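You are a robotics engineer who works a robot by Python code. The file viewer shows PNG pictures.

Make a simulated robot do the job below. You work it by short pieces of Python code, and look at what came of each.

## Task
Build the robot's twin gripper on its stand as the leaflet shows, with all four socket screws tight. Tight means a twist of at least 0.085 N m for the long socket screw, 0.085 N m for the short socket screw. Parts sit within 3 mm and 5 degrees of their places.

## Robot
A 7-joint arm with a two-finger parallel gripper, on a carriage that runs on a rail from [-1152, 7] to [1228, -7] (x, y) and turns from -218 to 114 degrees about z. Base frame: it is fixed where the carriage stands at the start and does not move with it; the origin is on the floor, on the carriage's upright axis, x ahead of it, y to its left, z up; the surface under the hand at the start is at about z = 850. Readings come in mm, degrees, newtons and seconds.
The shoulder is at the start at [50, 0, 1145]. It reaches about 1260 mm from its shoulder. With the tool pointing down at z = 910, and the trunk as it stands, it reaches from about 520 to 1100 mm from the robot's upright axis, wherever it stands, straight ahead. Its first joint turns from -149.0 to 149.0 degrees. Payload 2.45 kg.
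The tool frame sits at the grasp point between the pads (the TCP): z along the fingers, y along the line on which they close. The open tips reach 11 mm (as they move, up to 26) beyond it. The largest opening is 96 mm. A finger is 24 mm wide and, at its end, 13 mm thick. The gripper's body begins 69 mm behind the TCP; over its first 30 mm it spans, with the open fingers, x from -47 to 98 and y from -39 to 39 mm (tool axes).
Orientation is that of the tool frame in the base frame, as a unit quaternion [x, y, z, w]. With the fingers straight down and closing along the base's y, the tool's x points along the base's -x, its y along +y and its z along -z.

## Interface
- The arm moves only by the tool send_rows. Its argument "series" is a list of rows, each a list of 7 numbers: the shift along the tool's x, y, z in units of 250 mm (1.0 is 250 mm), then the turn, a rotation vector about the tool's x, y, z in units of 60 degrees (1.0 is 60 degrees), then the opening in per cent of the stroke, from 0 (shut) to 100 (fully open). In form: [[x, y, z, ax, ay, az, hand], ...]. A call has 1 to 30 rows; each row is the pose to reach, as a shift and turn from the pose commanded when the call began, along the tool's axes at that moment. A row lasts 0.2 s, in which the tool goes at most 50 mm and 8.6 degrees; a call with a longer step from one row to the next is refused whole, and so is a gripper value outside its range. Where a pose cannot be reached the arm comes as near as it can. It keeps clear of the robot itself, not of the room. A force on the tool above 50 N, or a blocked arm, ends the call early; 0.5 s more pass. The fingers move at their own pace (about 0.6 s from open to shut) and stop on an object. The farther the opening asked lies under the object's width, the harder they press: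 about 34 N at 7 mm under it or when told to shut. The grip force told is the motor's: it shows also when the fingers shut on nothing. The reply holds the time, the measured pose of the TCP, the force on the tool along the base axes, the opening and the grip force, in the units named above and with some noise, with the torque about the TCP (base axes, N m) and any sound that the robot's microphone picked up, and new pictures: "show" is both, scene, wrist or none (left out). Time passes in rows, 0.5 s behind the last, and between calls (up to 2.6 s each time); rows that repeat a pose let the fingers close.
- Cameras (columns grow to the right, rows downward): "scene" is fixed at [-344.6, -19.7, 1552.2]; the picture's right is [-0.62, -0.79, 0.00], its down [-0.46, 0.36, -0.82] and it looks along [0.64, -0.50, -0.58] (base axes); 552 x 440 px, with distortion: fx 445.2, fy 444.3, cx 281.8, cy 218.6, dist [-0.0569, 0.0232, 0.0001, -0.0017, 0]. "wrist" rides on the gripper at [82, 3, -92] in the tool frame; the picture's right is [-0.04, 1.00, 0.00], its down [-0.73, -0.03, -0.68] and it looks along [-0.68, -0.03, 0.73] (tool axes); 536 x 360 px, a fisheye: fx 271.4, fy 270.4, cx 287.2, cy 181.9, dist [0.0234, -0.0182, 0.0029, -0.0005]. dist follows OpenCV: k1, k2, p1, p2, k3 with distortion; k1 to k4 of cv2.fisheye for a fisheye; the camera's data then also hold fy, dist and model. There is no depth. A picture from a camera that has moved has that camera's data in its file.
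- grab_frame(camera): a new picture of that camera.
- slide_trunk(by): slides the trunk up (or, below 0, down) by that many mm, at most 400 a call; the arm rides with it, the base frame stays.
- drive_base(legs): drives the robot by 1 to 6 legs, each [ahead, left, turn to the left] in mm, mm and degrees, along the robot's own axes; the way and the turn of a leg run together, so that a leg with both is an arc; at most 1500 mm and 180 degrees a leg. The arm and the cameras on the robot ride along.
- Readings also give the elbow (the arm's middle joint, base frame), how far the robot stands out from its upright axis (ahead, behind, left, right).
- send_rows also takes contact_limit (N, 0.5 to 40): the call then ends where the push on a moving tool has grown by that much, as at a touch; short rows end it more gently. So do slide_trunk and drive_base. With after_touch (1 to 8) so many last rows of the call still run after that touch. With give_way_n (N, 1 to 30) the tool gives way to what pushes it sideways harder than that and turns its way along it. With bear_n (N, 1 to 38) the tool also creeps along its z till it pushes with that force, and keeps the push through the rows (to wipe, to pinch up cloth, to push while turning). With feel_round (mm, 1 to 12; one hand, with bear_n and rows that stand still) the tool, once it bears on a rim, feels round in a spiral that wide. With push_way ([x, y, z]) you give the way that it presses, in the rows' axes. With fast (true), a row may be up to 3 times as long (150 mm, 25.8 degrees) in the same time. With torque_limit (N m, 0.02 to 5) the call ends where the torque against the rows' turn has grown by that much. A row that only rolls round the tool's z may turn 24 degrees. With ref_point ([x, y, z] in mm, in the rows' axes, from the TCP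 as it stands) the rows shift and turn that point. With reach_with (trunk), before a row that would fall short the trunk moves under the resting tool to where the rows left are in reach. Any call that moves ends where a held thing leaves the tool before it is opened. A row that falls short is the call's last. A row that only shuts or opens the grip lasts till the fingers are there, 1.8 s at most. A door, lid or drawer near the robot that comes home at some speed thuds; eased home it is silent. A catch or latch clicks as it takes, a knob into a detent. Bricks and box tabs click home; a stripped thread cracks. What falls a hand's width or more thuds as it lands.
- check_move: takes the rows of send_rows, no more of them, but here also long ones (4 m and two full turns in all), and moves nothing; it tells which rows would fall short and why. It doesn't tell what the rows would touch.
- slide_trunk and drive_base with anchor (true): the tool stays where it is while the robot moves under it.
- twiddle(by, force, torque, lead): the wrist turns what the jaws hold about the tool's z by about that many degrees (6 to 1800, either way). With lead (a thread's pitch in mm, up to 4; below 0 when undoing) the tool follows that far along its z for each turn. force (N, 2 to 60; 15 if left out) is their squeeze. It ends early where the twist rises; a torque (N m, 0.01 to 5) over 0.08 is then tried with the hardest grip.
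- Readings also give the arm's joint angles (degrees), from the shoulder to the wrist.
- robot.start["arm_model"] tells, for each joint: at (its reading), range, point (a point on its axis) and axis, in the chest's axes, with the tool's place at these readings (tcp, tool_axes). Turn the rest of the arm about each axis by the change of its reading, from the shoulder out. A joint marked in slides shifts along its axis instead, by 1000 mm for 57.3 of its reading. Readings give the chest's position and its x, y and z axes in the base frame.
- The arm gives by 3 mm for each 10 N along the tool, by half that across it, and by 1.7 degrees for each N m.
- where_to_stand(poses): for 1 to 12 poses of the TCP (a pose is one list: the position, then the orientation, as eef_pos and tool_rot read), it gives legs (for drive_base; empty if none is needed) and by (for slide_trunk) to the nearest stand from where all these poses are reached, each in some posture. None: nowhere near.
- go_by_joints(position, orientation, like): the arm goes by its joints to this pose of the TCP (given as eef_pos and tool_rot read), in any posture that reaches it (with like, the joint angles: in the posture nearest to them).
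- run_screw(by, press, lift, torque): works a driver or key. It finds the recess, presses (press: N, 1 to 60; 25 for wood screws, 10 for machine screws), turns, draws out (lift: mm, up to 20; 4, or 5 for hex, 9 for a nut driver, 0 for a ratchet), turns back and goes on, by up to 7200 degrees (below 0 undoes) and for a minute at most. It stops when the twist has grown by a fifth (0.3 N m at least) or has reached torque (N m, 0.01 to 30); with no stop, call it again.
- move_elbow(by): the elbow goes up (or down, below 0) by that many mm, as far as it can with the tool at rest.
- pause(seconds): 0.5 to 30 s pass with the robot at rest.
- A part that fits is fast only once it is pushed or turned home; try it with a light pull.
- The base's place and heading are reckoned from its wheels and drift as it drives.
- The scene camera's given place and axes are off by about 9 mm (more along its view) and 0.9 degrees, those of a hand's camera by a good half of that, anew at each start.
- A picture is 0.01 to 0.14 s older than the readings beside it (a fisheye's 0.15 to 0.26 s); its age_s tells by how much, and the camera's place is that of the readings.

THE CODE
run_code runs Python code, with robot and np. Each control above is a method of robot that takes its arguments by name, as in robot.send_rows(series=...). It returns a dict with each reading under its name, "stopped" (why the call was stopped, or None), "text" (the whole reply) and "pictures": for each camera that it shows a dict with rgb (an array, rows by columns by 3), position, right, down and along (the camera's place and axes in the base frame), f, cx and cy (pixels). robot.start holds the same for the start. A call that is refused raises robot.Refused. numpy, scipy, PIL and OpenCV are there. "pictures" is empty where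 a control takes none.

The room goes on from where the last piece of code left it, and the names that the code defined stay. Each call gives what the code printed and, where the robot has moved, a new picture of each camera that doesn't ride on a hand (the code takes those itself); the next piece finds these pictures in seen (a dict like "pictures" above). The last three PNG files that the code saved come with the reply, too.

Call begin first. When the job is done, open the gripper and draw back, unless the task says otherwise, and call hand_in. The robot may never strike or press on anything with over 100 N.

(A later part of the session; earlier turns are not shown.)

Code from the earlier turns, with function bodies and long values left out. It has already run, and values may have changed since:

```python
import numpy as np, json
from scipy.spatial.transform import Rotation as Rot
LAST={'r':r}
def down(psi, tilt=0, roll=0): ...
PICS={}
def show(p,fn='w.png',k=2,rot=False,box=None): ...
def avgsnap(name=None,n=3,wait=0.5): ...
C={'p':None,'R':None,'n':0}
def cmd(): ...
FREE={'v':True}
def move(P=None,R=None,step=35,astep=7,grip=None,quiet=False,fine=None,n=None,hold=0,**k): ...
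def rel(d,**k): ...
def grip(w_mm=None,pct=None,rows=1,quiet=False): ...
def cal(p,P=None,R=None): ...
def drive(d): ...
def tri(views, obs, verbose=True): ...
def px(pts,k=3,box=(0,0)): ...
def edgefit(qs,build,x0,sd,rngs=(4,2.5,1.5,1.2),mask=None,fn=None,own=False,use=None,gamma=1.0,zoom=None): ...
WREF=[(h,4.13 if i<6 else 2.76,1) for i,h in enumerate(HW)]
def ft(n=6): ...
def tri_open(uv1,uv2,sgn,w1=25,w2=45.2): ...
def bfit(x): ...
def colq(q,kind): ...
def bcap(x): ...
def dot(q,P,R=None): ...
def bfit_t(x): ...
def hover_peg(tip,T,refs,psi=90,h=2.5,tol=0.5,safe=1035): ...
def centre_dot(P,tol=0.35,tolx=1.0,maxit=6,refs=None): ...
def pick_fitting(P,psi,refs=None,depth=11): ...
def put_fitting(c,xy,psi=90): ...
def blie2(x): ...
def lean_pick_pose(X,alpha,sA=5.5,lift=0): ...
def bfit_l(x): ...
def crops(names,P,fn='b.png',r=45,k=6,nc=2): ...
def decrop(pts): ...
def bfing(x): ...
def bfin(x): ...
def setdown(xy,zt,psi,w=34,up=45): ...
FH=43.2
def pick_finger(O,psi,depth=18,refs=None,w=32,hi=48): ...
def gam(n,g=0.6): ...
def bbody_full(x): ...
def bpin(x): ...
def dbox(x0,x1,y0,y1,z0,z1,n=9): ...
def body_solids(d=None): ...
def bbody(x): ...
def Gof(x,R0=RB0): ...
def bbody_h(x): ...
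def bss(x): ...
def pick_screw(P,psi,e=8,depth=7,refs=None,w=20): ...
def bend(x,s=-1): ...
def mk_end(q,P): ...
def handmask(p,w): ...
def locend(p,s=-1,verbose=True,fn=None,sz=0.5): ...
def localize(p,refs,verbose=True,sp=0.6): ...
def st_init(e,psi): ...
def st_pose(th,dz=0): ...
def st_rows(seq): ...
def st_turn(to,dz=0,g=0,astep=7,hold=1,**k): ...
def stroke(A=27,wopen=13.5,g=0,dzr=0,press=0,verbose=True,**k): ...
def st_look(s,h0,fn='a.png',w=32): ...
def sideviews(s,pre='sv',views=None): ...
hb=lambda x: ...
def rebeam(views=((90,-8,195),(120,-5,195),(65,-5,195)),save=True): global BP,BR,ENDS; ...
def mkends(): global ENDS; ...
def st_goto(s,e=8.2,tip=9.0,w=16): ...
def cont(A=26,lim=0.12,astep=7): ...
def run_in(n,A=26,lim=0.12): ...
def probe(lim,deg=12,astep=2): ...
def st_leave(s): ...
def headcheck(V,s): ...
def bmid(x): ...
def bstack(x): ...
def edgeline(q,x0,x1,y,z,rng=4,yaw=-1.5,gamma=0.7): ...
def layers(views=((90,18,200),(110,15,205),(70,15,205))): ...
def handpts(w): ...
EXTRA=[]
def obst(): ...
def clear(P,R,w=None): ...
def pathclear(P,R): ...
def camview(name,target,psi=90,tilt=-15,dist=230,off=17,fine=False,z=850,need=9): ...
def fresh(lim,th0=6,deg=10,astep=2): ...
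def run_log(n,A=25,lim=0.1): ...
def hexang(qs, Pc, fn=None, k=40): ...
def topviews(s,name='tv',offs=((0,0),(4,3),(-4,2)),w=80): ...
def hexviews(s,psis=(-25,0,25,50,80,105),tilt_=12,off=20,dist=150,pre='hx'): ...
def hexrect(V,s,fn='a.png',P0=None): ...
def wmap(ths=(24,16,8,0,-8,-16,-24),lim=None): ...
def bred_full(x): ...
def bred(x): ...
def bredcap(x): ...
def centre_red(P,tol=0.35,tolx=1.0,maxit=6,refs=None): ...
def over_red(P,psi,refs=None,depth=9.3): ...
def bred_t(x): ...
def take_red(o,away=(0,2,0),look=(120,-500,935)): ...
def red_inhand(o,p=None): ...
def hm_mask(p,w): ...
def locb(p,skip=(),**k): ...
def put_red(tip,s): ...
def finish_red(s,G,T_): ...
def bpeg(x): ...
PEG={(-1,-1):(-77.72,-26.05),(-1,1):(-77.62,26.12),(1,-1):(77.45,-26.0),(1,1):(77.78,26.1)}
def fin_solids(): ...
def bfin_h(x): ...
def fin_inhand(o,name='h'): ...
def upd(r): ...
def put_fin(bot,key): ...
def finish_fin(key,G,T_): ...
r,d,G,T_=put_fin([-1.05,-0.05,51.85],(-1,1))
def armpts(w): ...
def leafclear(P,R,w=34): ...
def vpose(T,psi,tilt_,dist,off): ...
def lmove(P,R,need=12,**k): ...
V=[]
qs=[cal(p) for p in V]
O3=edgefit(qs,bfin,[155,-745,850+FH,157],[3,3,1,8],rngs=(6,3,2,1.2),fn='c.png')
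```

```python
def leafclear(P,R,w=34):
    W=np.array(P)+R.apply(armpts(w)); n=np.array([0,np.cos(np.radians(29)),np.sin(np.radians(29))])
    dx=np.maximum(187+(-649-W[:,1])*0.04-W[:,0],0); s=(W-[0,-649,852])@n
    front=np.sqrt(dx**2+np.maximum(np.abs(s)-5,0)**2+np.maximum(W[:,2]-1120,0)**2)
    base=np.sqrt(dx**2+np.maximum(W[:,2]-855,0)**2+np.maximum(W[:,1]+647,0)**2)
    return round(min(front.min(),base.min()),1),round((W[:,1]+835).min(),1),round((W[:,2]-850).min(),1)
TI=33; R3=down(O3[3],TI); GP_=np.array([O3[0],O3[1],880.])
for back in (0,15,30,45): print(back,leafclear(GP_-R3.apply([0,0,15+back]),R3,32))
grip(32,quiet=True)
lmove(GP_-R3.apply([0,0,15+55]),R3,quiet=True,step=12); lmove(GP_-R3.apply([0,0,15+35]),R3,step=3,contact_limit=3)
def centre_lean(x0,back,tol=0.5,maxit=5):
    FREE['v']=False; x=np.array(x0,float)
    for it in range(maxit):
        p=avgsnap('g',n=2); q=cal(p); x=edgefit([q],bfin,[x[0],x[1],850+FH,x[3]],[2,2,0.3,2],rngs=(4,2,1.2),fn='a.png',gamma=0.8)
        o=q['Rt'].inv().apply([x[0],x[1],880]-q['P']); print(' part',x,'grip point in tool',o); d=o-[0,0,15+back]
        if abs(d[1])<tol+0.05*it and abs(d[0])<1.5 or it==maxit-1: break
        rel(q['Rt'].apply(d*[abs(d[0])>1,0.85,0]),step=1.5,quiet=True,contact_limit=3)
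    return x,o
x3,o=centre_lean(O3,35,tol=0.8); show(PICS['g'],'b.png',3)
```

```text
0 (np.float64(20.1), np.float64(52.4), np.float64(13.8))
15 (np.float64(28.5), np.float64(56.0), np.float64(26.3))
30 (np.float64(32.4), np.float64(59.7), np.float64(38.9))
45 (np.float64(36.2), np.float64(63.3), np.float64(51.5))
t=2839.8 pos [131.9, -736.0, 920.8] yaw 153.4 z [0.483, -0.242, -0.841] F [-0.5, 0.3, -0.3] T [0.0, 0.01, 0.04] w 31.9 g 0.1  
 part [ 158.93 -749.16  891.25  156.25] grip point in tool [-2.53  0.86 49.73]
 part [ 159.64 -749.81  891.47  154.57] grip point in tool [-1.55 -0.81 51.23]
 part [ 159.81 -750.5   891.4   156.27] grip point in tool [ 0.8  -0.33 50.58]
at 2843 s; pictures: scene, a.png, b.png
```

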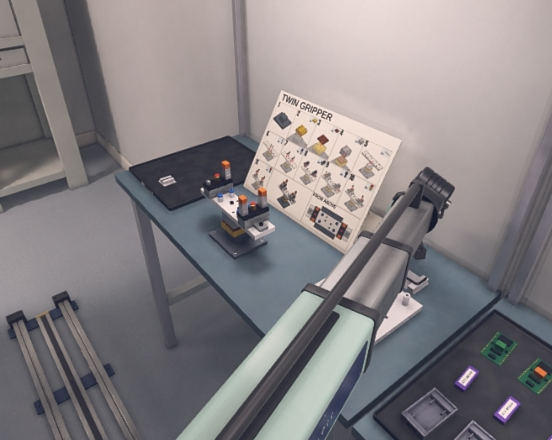

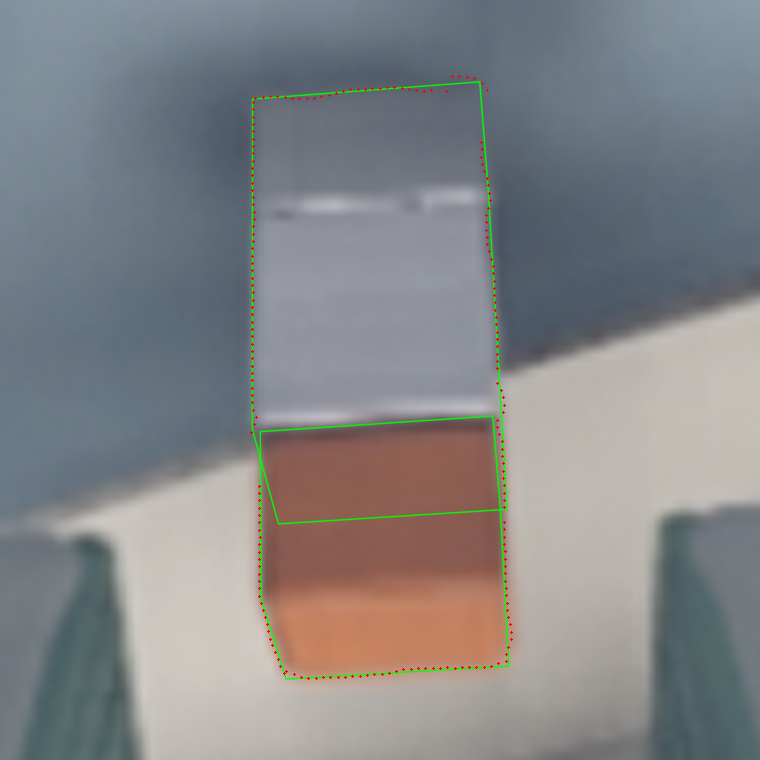

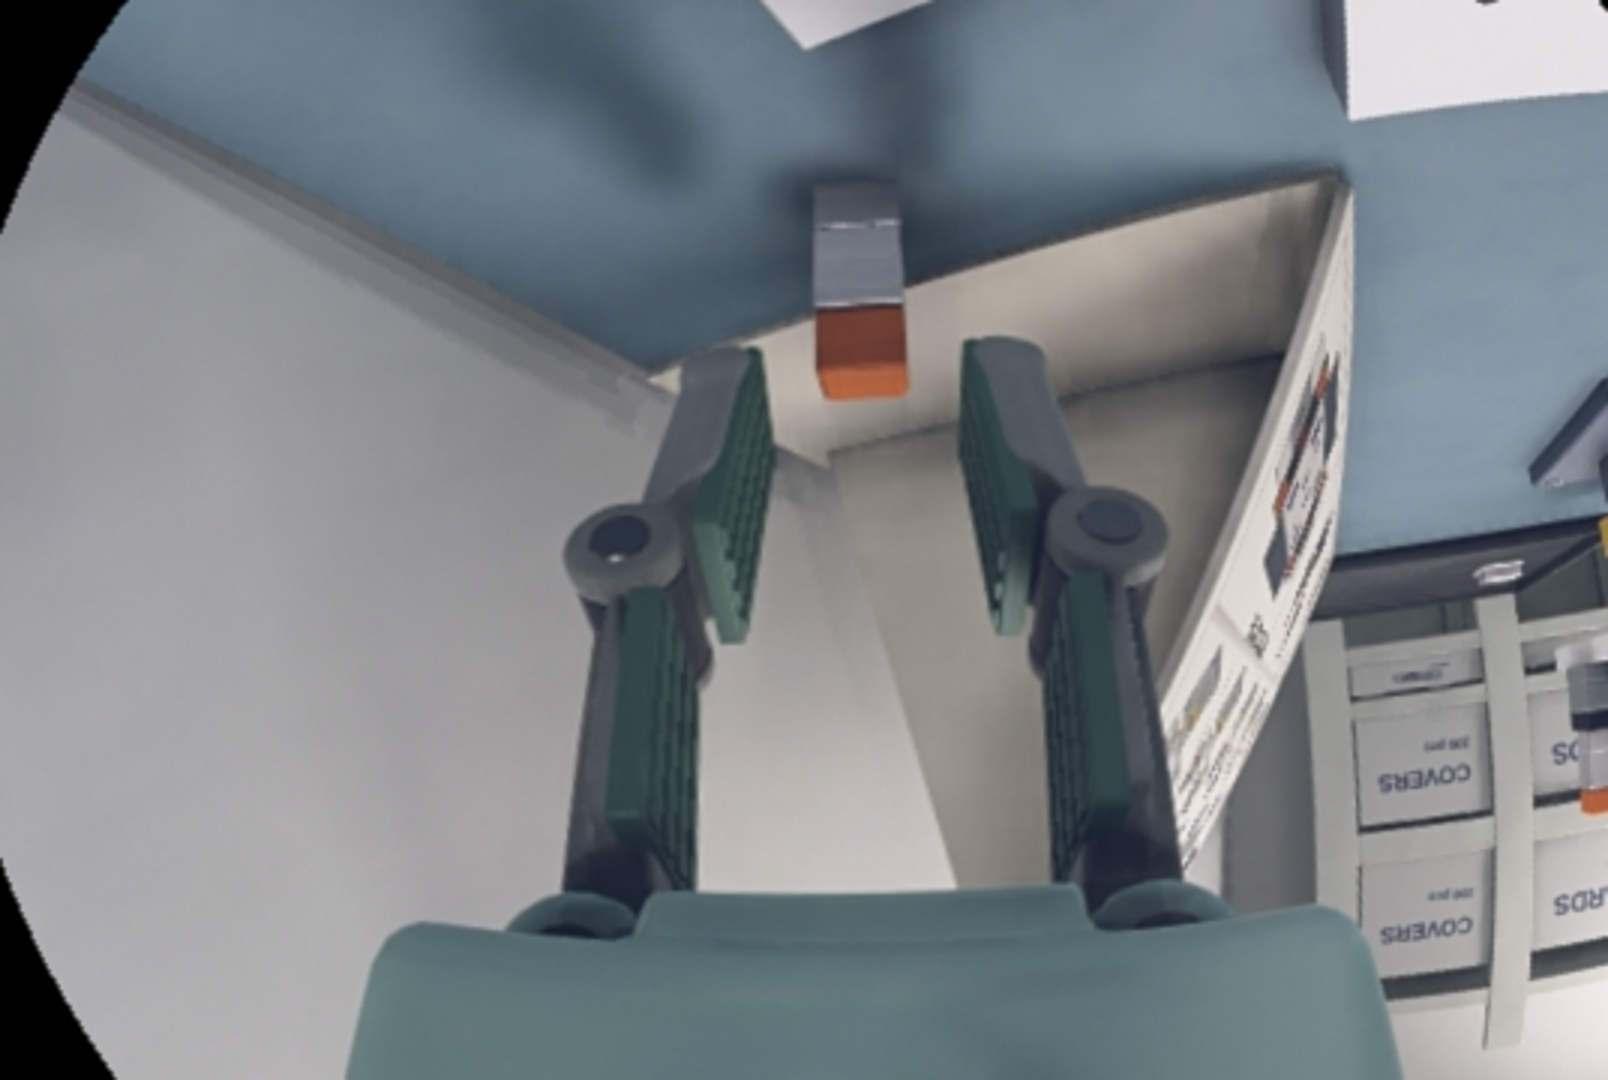

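```python
print(C, x3, O3, R3.as_quat())
```

```text
{'p': array([ 135.44, -737.65,  923.5 ]), 'R': Rotation.from_matrix(array([[-0.75,  0.45,  0.49],
                            [ 0.37,  0.89, -0.24],
                            [-0.54, -0.  , -0.84]])), 'n': 10, 'v': np.float64(0.25910447548469795), 'vr': np.float64(0.007891413547163117)} [ 159.81 -750.5   891.4   156.27] [ 157.31 -748.47  893.2   153.58] [ 0.22  0.93 -0.06  0.28]
at 2843 s; pictures: none, as the robot has not moved
```

```python
print(leafclear(cmd()[0]+R3.apply([0,0,35]),R3,32))
r=rel(R3.apply([0,0,20]),step=1.5,contact_limit=3)
x3,o=centre_lean(x3,15.6,tol=0.5)
show(PICS['g'],'b.png',2)
```

```text
(np.float64(17.6), np.float64(51.1), np.float64(15.3))
t=2845.9 pos [144.6, -741.2, 905.7] yaw 153.4 z [0.483, -0.242, -0.841] F [-0.3, -0.6, 0.1] T [-0.01, -0.02, 0.0] w 31.9 g 0.0  
 part [ 158.5  -748.26  892.3   156.08] grip point in tool [ 1.56 -0.17 29.81]
 part [ 158.61 -748.85  892.41  154.79] grip point in tool [-0.2   0.23 30.69]
at 2848 s; pictures: scene, a.png, b.png
```

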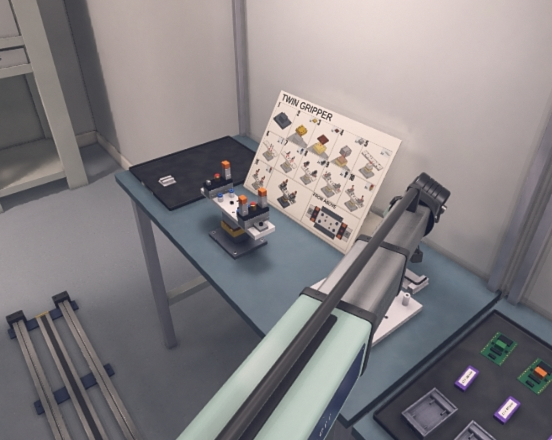

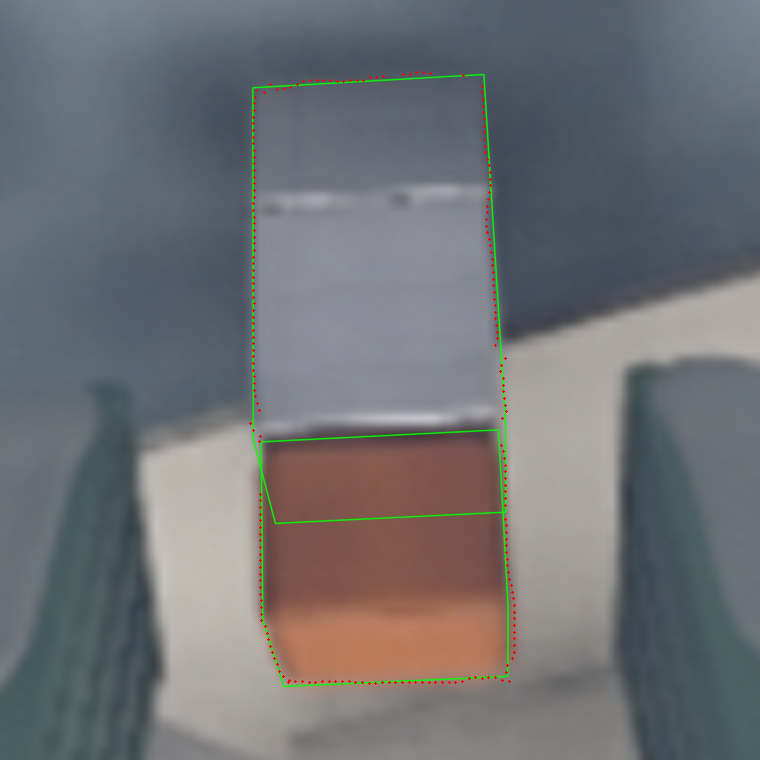

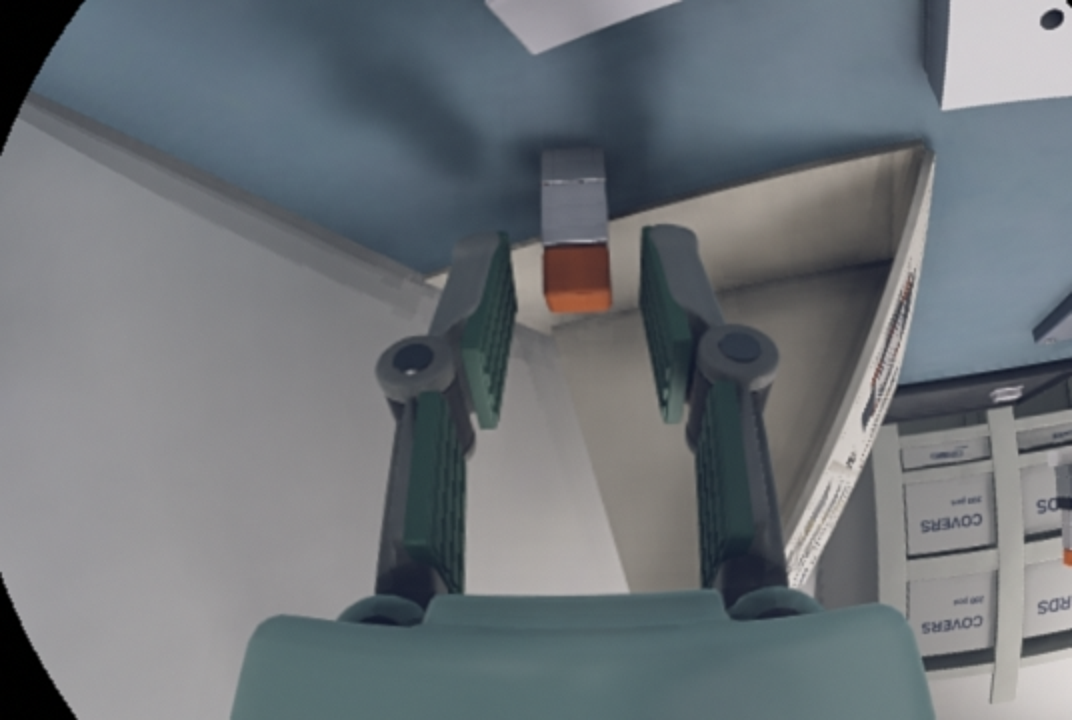

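```python
r=rel(R3.apply([0,0,15.3]),step=1.5,contact_limit=3)
x3,o=centre_lean(x3,0,tol=0.4)
show(PICS['g'],'b.png',2); print(leafclear(cmd()[0],R3,32))
```

```text
t=2850.5 pos [149.5, -745.7, 892.0] yaw 153.4 z [0.483, -0.242, -0.841] F [-1.4, 0.2, -0.7] T [0.01, -0.01, 0.04] w 31.9 g 0.2  
 part [ 158.4  -748.77  891.9   154.41] grip point in tool [-1.05  0.41 14.34]
 part [ 158.66 -749.67  892.42  152.77] grip point in tool [ 0.59 -0.58 15.31]
 part [ 158.27 -748.51  891.89  155.86] grip point in tool [ 1.19  1.12 14.15]
 part [ 157.27 -748.87  892.66  154.96] grip point in tool [-0.4  -0.76 14.78]
 part [ 157.14 -748.92  892.68  154.11] grip point in tool [-0.33 -0.86 14.73]
(np.float64(18.7), np.float64(51.7), np.float64(14.2))
at 2855 s; pictures: scene, a.png, b.png
```

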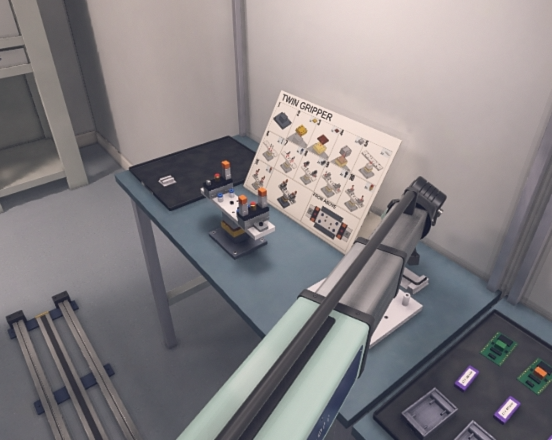

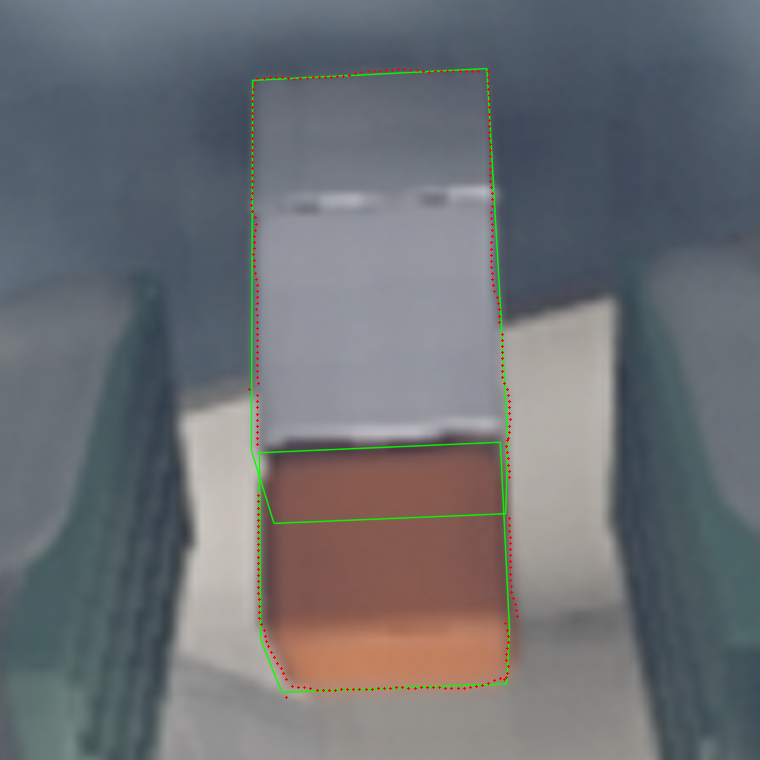

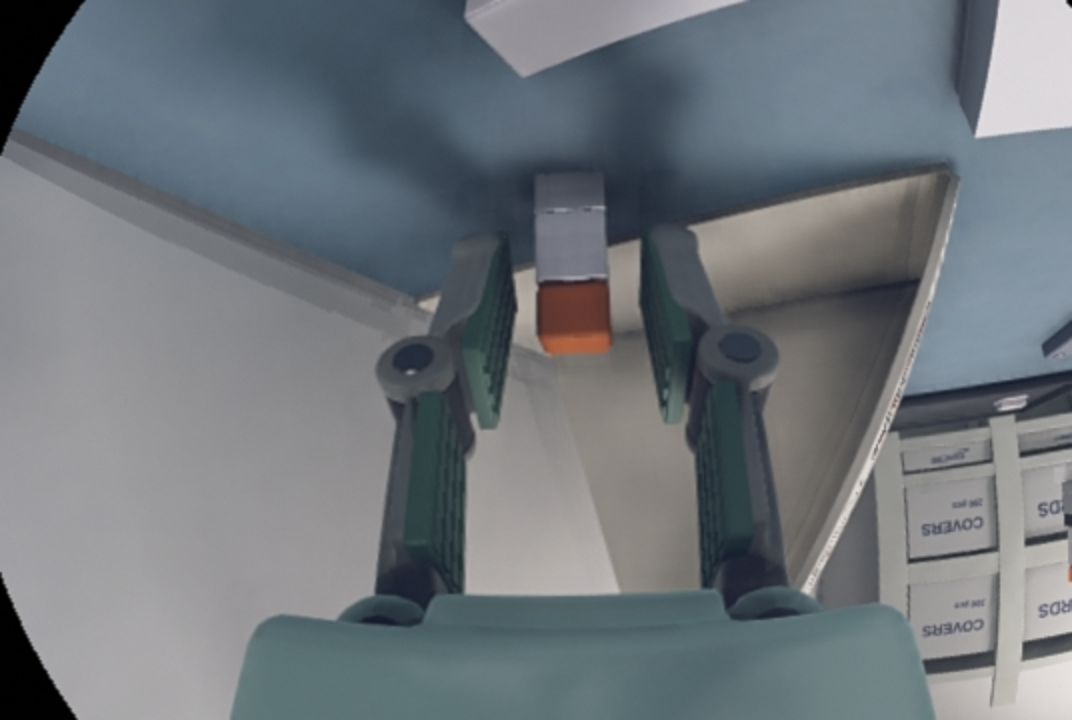

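```python
rel(R3.apply([0,-0.6,0]),step=0.3,quiet=True)
x3,o=centre_lean(x3,0,tol=0.5,maxit=1)
grip(24); 
x3,o=centre_lean(x3,0,tol=0.5,maxit=1)
assert abs(o[1])<0.9
grip(pct=0,rows=2); print(ft(2)); PG3=np.array(LAST['r']['eef_pos']); RG3=Rot.from_quat(LAST['r']['tool_rot']); print(PG3)
r=rel([0,0,12],step=2,contact_limit=5)
p=avgsnap('h'); show(p,'b.png',2)
```

```text
part [ 158.44 -747.73  892.17  156.64] grip point in tool [-0.31  0.52 15.41]
t=2857.0 pos [150.5, -746.5, 893.3] yaw 153.4 z [0.483, -0.242, -0.841] F [-0.16, 0.32, -0.15] T [-0.04, -0.03, -0.02] w 24.0 g 0.2  
 part [ 158.41 -748.98  892.2   156.53] grip point in tool [ 0.3   0.65 15.14]
t=2858.5 pos [150.3, -746.4, 893.2] yaw 153.4 z [0.483, -0.242, -0.841] F [-0.04, -0.23, 0.06] T [0.0, 0.0, 0.0] w 17.3 g 33.8  
(array([-0.13, -0.14,  0.3 ]), array([0.01, 0.  , 0.01]))
[ 150.3 -746.4  893.2]
t=2861.6 pos [151.0, -744.8, 904.8] yaw 153.4 z [0.483, -0.242, -0.841] F [0.1, 0.1, 0.2] T [-0.01, 0.02, -0.02] w 17.3 g 34.6
at 2862 s; pictures: scene, a.png, b.png
```

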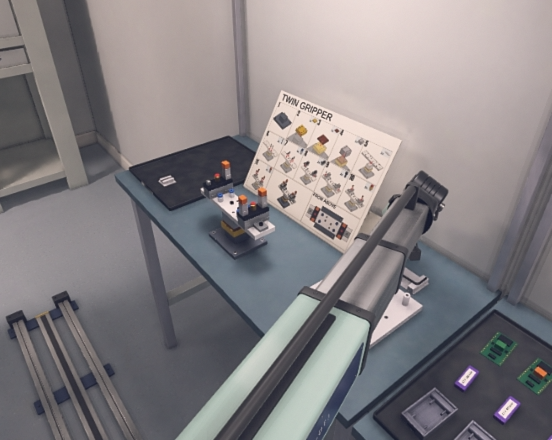

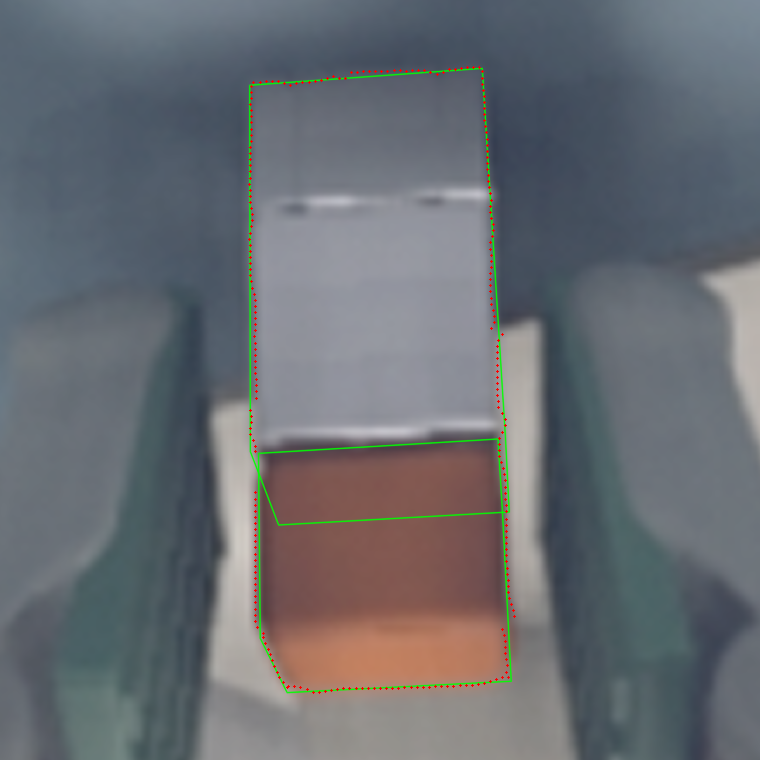

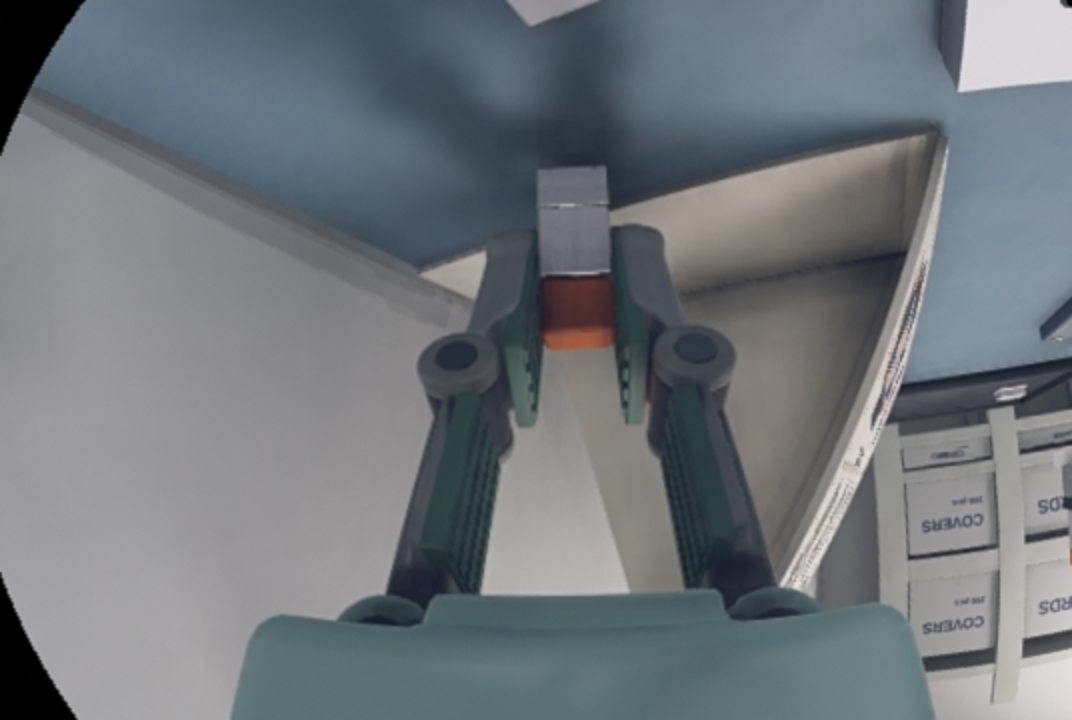

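```python
FREE['v']=False
r=lmove(cmd()[0]+R3.apply([0,0,-60]),R3,step=6,contact_limit=5)
FREE['v']=True
r=lmove([90,-700,990],R3,step=15)
r=lmove([80,-600,990],down(120,33),step=15)
r=lmove([90,-570,975],down(90,33),step=15)
p=avgsnap('h'); show(p,'b.png',2); print(WREF)
```

```text
t=2865.1 pos [120.2, -730.2, 955.4] yaw 153.5 z [0.491, -0.248, -0.835] F [-0.5, -0.3, -0.3] T [-0.01, 0.01, 0.03] w 17.3 g 33.9  
t=2866.4 pos [89.4, -699.8, 991.6] yaw 153.5 z [0.491, -0.248, -0.835] F [0.6, 0.5, 0.3] T [0.0, -0.03, -0.01] w 17.3 g 33.9  
t=2868.3 pos [80.1, -599.0, 989.6] yaw 120.1 z [0.276, -0.473, -0.837] F [1.2, 1.4, -0.4] T [-0.02, -0.03, 0.01] w 17.3 g 34.3  
t=2869.7 pos [87.8, -570.5, 974.5] yaw 90.1 z [-0.003, -0.543, -0.84] F [-0.2, -0.6, -0.6] T [-0.01, 0.0, 0.02] w 17.3 g 34.0  
[(array([  37.99, -505.57,  863.22]), 4.13, 1), (array([  82.88, -505.87,  863.24]), 4.13, 1), (array([  -7.26, -565.04,  863.31]), 4.13, 1), (array([  37.57, -565.39,  863.24]), 4.13, 1), (array([  82.45, -565.71,  863.2 ]), 4.13, 1), (array([ 127.38, -566.04,  863.23]), 4.13, 1), (array([  82.02, -625.54,  863.32]), 2.76, 1), (array([ 126.92, -625.88,  863.33]), 2.76, 1)]
at 2870 s; pictures: scene, b.png
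```

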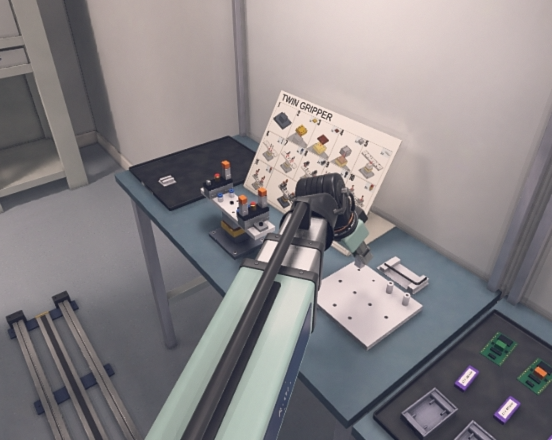

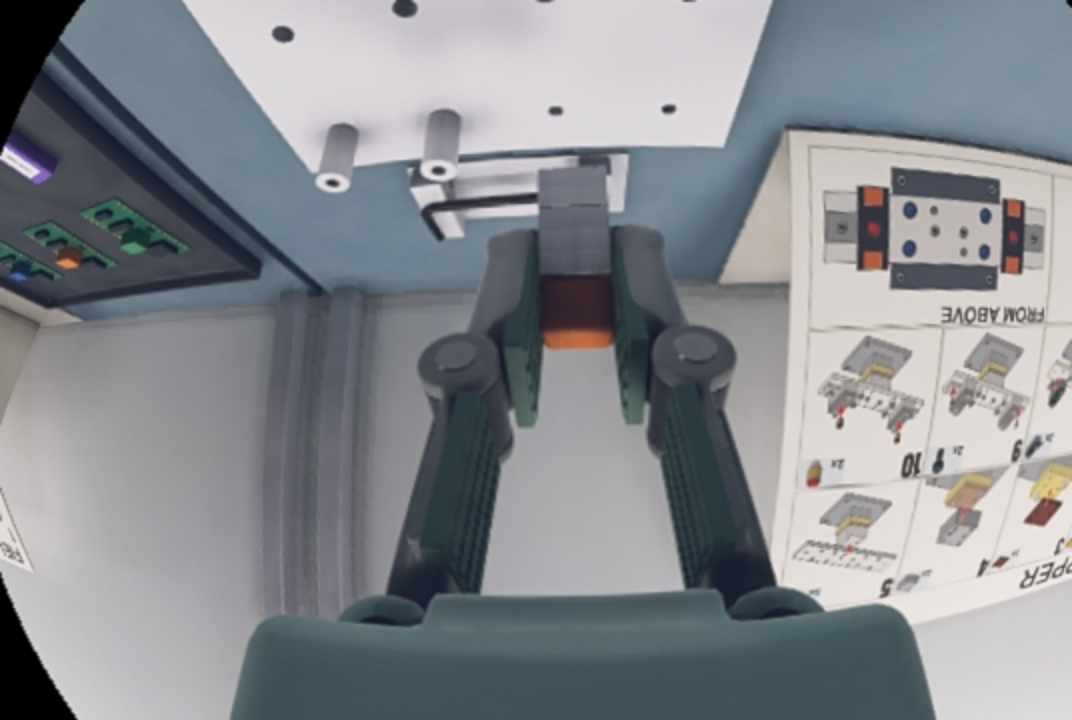

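```python
R4=down(90,33)
print(RG3.as_matrix()[2], Rot.from_quat(LAST['r']['tool_rot']).as_matrix()[2])
FREE['v']=True
r=lmove([104,-588,935],R4,step=10); r=lmove([104,-588,914],R4,step=4); FREE['v']=False
print(Rot.from_quat(LAST['r']['tool_rot']).as_matrix()[2])
r=move([104,-588,903],step=0.6,contact_limit=2); print(r['stopped'],ft(2),LAST['r']['eef_pos'])
p=avgsnap('h'); show(p,'b.png',2)
```

```text
[-0.54 -0.   -0.84] [-0.54 -0.   -0.84]
t=2871.8 pos [106.6, -587.3, 934.1] yaw 90.1 z [-0.002, -0.542, -0.84] F [0.2, -0.1, -0.3] T [-0.02, -0.02, 0.03] w 17.3 g 34.2  
t=2873.4 pos [103.0, -589.5, 913.3] yaw 90.1 z [-0.002, -0.542, -0.84] F [0.4, -0.3, -0.4] T [-0.03, -0.01, 0.0] w 17.3 g 33.7  
[-0.54 -0.   -0.84]
t=2877.0 pos [103.2, -588.3, 906.8] yaw 90.1 z [-0.004, -0.544, -0.839] F [0.2, -0.2, 0.5] T [0.0, 0.01, 0.03] w 17.3 g 33.5 STOP:stopped in row 15: touch 
stopped in row 15: the force on the tool changed by as much as was asked; the commanded pose now lies on the row's line, as far along as the tool got (array([0.07, 0.12, 0.08]), array([-0.03,  0.  ,  0.01])) [103.8, -589.5, 907.7]
at 2878 s; pictures: scene, b.png
```

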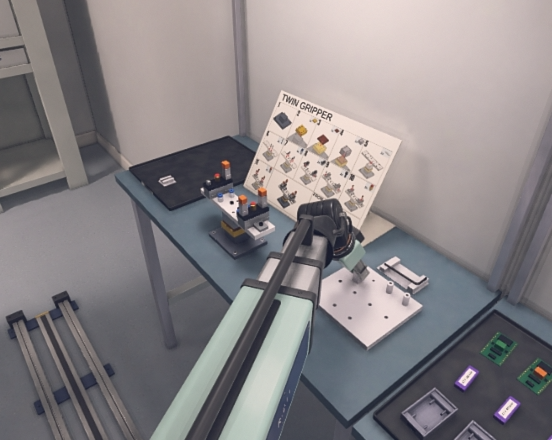

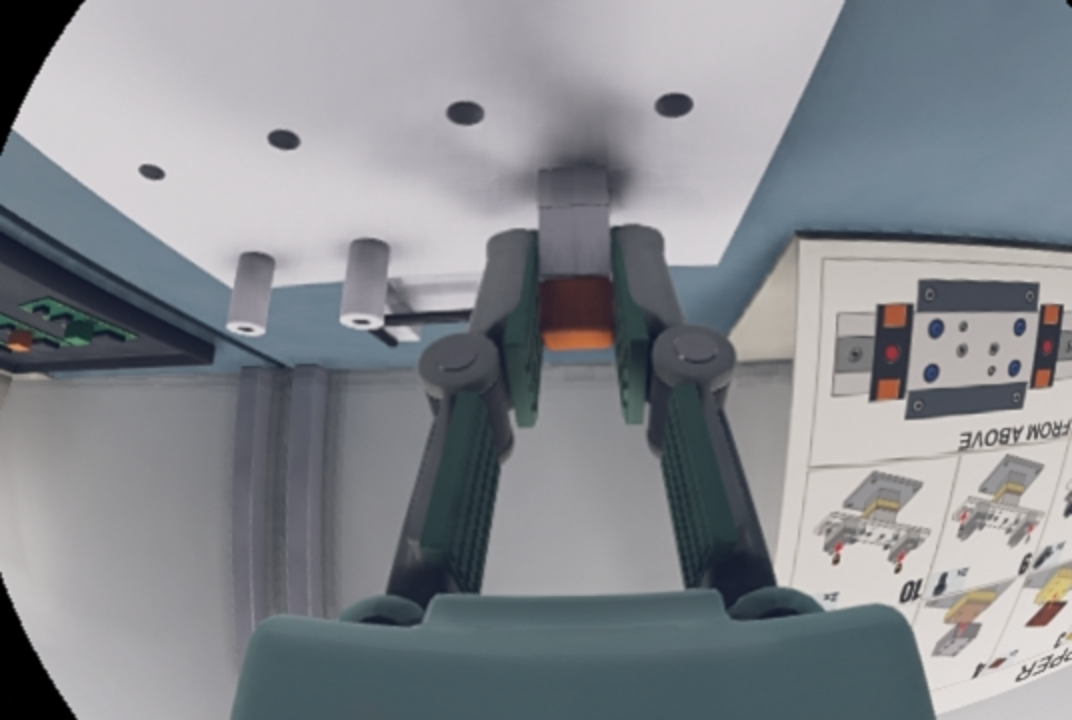

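```python
for i in range(4):
    F,T=ft(2); print(LAST['r']['eef_pos'],F)
    if F[2]>0.7: break
    rel([0,0,-0.4],step=0.2,quiet=True)
grip(21); p=avgsnap('h'); show(p,'c.png',2)
grip(34)
x4,o=centre_lean([104,-597,0,90],0,maxit=1) if False else (None,None)
r=rel(R4.apply([0,0,-45]),step=3,contact_limit=3)
p=avgsnap('h'); show(p,'b.png',2); q=localize(p,WREF)
O4=edgefit([q],bfin,[104,-597,863.25+FH,90],[2,2,0.3,3],rngs=(4,2,1.2),fn='a.png',gamma=0.8); print(O4)
```

```text
[103.8, -589.5, 907.7] [ 0.19 -0.02  0.  ]
[103.8, -589.5, 907.7] [ 0.05  0.1  -0.21]
[103.7, -589.4, 907.6] [ 0.1  -0.25  2.92]
t=2883.1 pos [103.3, -588.5, 906.4] yaw 90.1 z [-0.003, -0.543, -0.84] F [0.16, -0.42, 1.66] T [0.01, -0.03, 0.01] w 21.1 g 0.0  
t=2884.4 pos [103.3, -588.5, 906.4] yaw 90.1 z [-0.003, -0.543, -0.84] F [0.07, 0.04, -0.38] T [-0.01, 0.0, 0.02] w 34.0 g 0.0  
t=2887.9 pos [104.1, -563.2, 943.5] yaw 90.1 z [-0.003, -0.543, -0.84] F [-0.7, -0.7, -1.0] T [-0.02, 0.01, 0.01] w 34.0 g 0.1  
 loc n=6 corr [-0.39  0.75  0.55] px 0.08
[ 104.69 -596.51  906.13   91.09]
at 2888 s; pictures: scene, c.png, b.png, a.png
```

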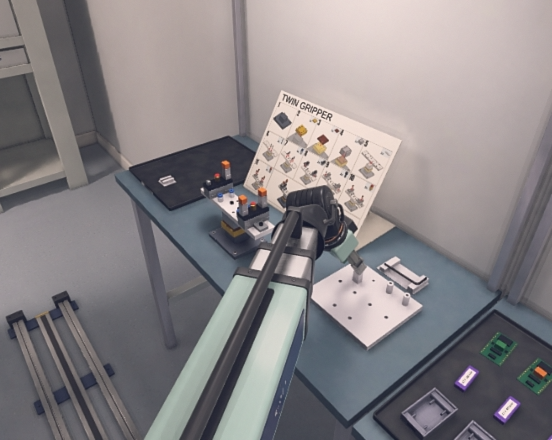

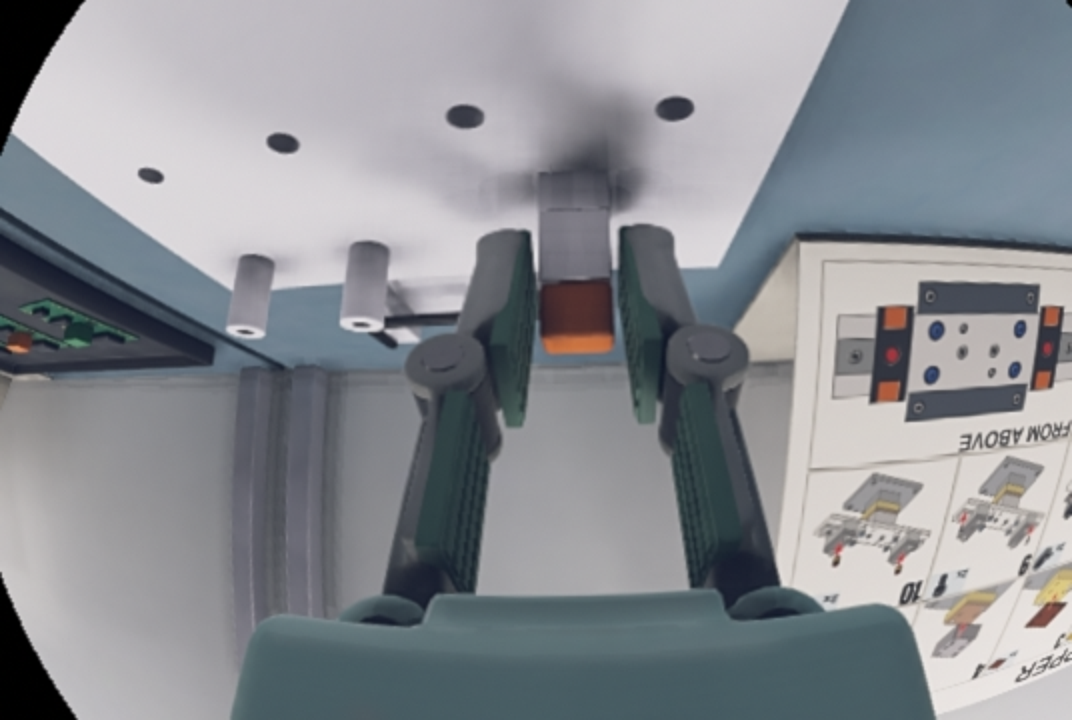

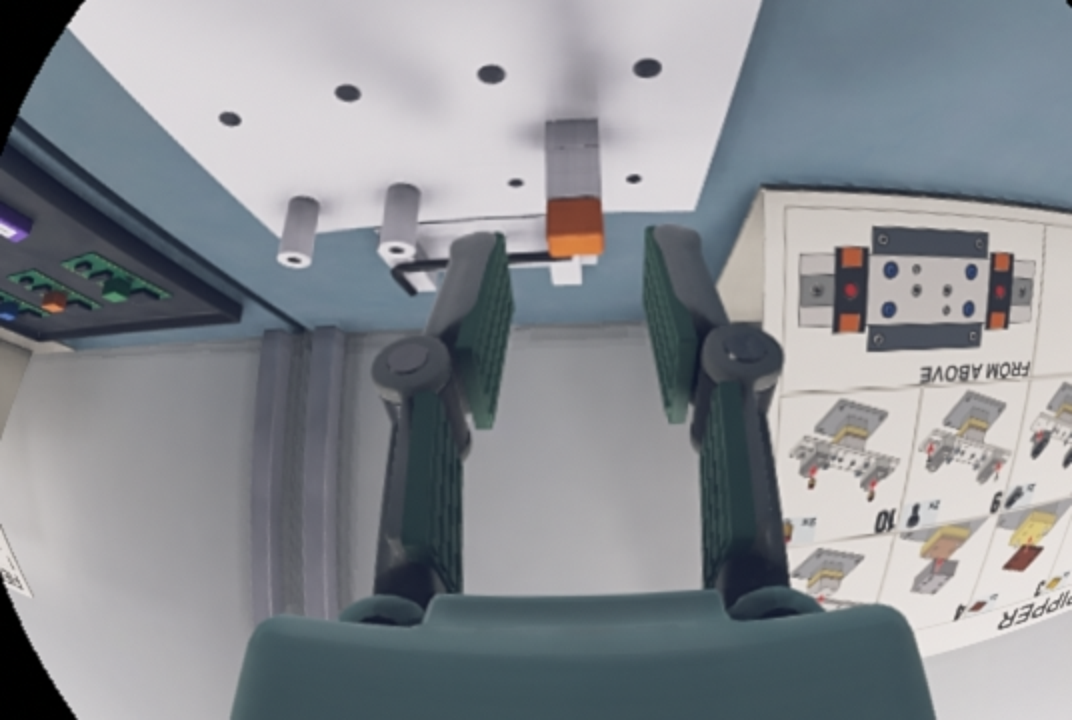

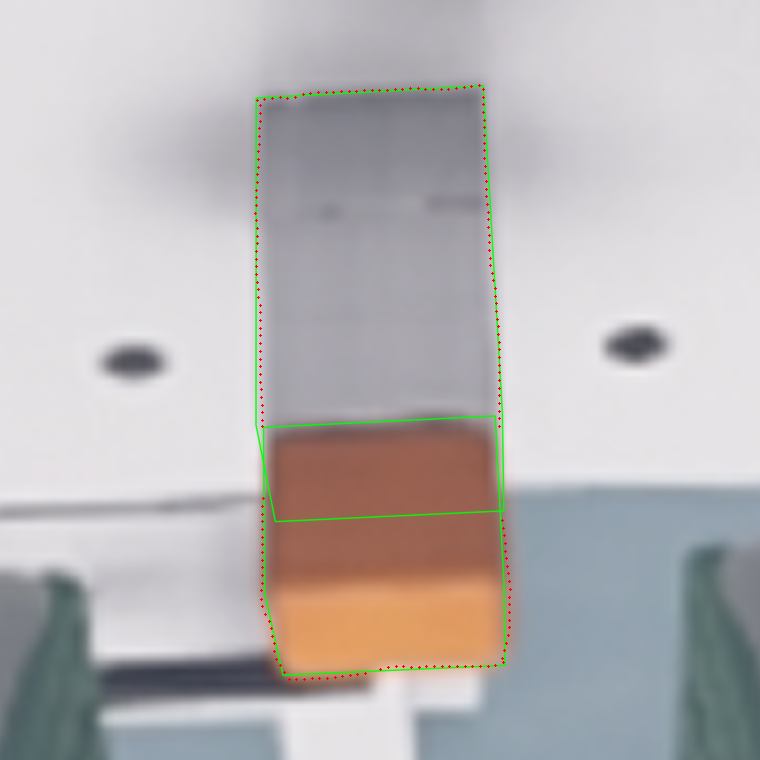

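```python
FREE['v']=True
r=lmove([104,-570,975],R4,step=10)
r=lmove([104.7,-596.5,975],down(90),step=10)
print(leafclear([104.7,-596.5,914],down(90),32))
o=pick_finger(O4,90.3,depth=18,refs=WREF)
xf=fin_inhand(o)
```

```text
t=2889.8 pos [104.3, -571.5, 975.1] yaw 90.1 z [0.0, -0.542, -0.84] F [1.0, 0.1, -0.5] T [-0.02, 0.02, 0.0] w 34.0 g 0.1  
t=2891.3 pos [103.6, -594.9, 975.4] yaw 89.8 z [-0.0, -0.006, -1.0] F [0.2, 0.5, 0.3] T [0.06, -0.01, -0.02] w 34.0 g 0.0  
(np.float64(69.5), np.float64(186.5), np.float64(37.4))
 part [ 104.54 -596.02  906.13   90.66] in tool [ 1.   -0.57 33.54]
 part [ 104.67 -596.11  906.13   91.16] in tool [ 0.5  -1.4   8.63]
 part [ 104.61 -596.13  906.13   91.28] in tool [ 0.67 -0.08  8.61]
t=2900.4 pos [104.6, -597.0, 915.4] yaw 90.5 z [-0.001, -0.004, -1.0] F [0.16, 0.33, -0.26] T [0.02, -0.02, -0.02] w 17.3 g 34.3  
t=2902.3 pos [103.8, -596.5, 926.3] yaw 90.5 z [-0.001, -0.004, -1.0] F [0.3, 0.3, 0.2] T [0.0, 0.02, -0.01] w 17.3 g 34.1  
in hand [ 0.94  0.35 51.73 -0.32  0.4   0.25]
at 2903 s; pictures: scene, b.png, a.png
```

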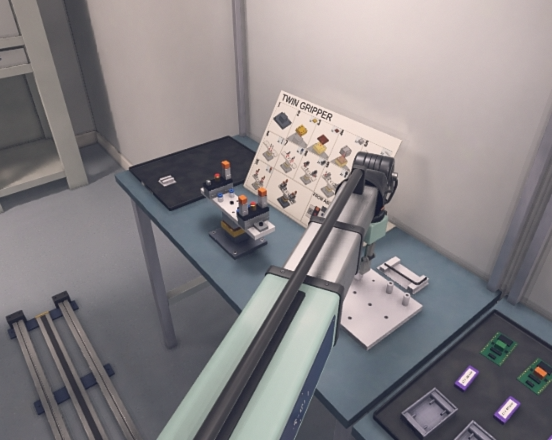

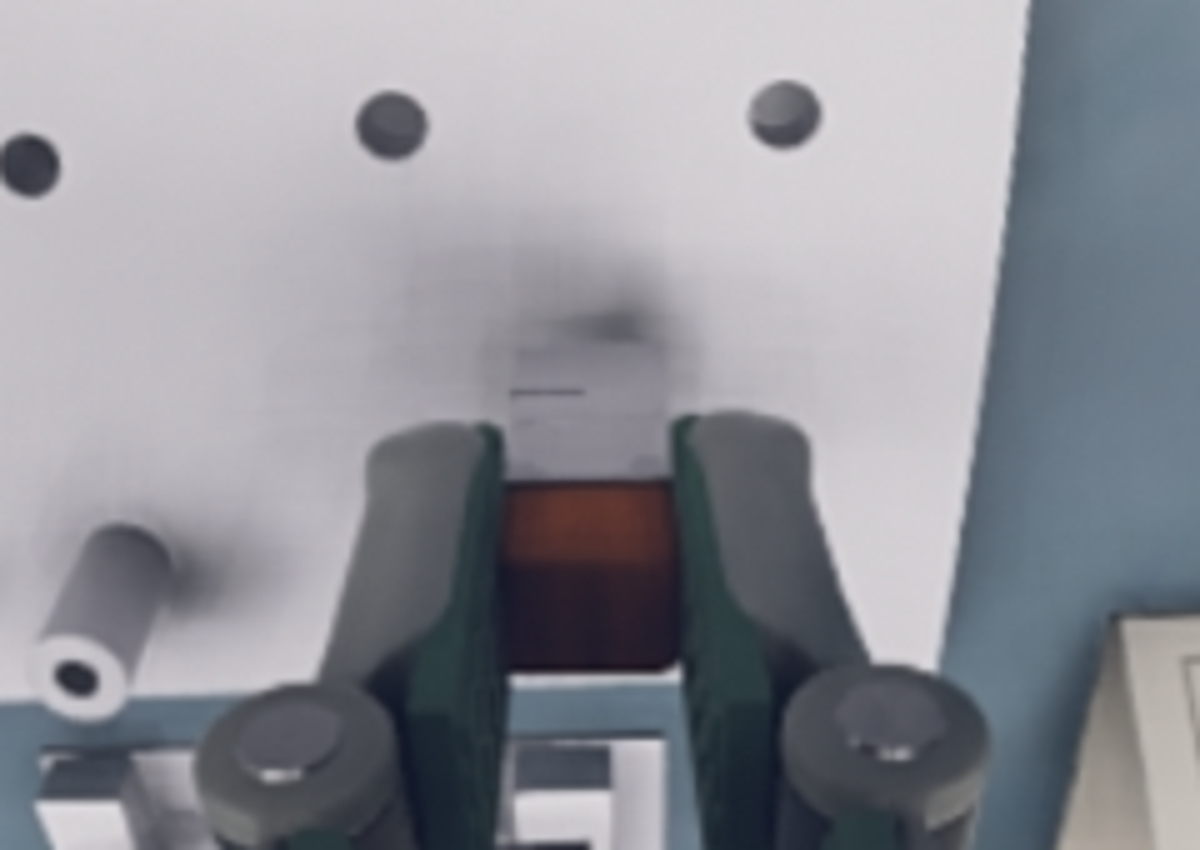

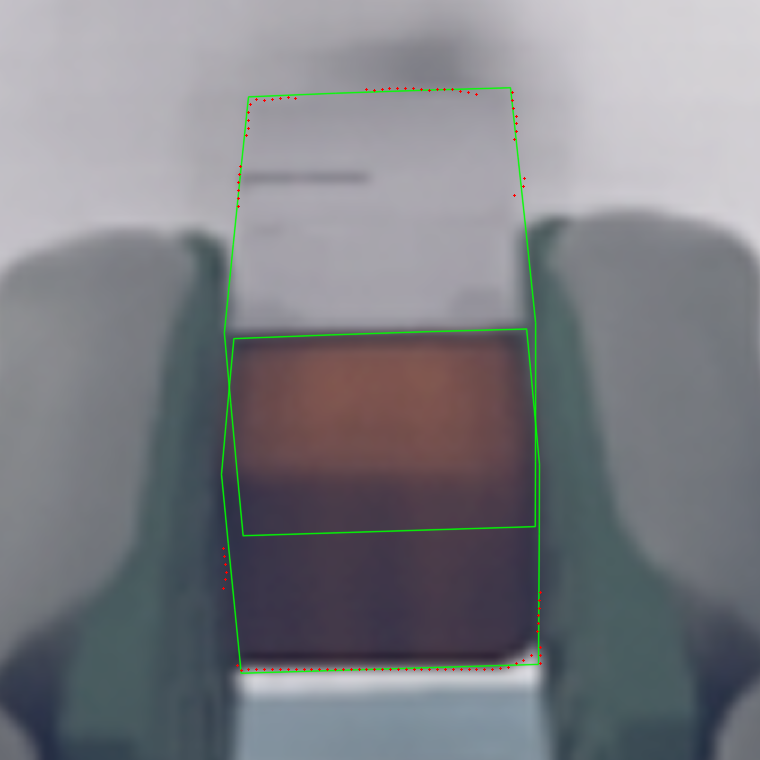

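```python
rel([0,25,70],step=10)
xf2=fin_inhand(o)
print(EXTRA, PEG)
```

```text
t=2904.8 pos [103.7, -570.3, 996.5] yaw 90.5 z [-0.001, -0.004, -1.0] F [-0.7, 0.5, 0.3] T [0.02, 0.01, 0.04] w 17.3 g 33.7  
in hand [ 0.57  0.22 51.9  -0.18  0.18  0.01]
[((-77.6, 0, 43), (6.5, 6.5, 9.5)), ((77.6, 0, 43), (6.5, 6.5, 9.5)), ((-77.72, -26.05, 55), (9, 7.5, 22)), ((77.45, -26.0, 55), (9, 7.5, 22)), ((-77.62, 26.12, 55), (9, 7.5, 22))] {(-1, -1): (-77.72, -26.05), (-1, 1): (-77.62, 26.12), (1, -1): (77.45, -26.0), (1, 1): (77.78, 26.1)}
at 2905 s; pictures: scene, b.png, a.png
```

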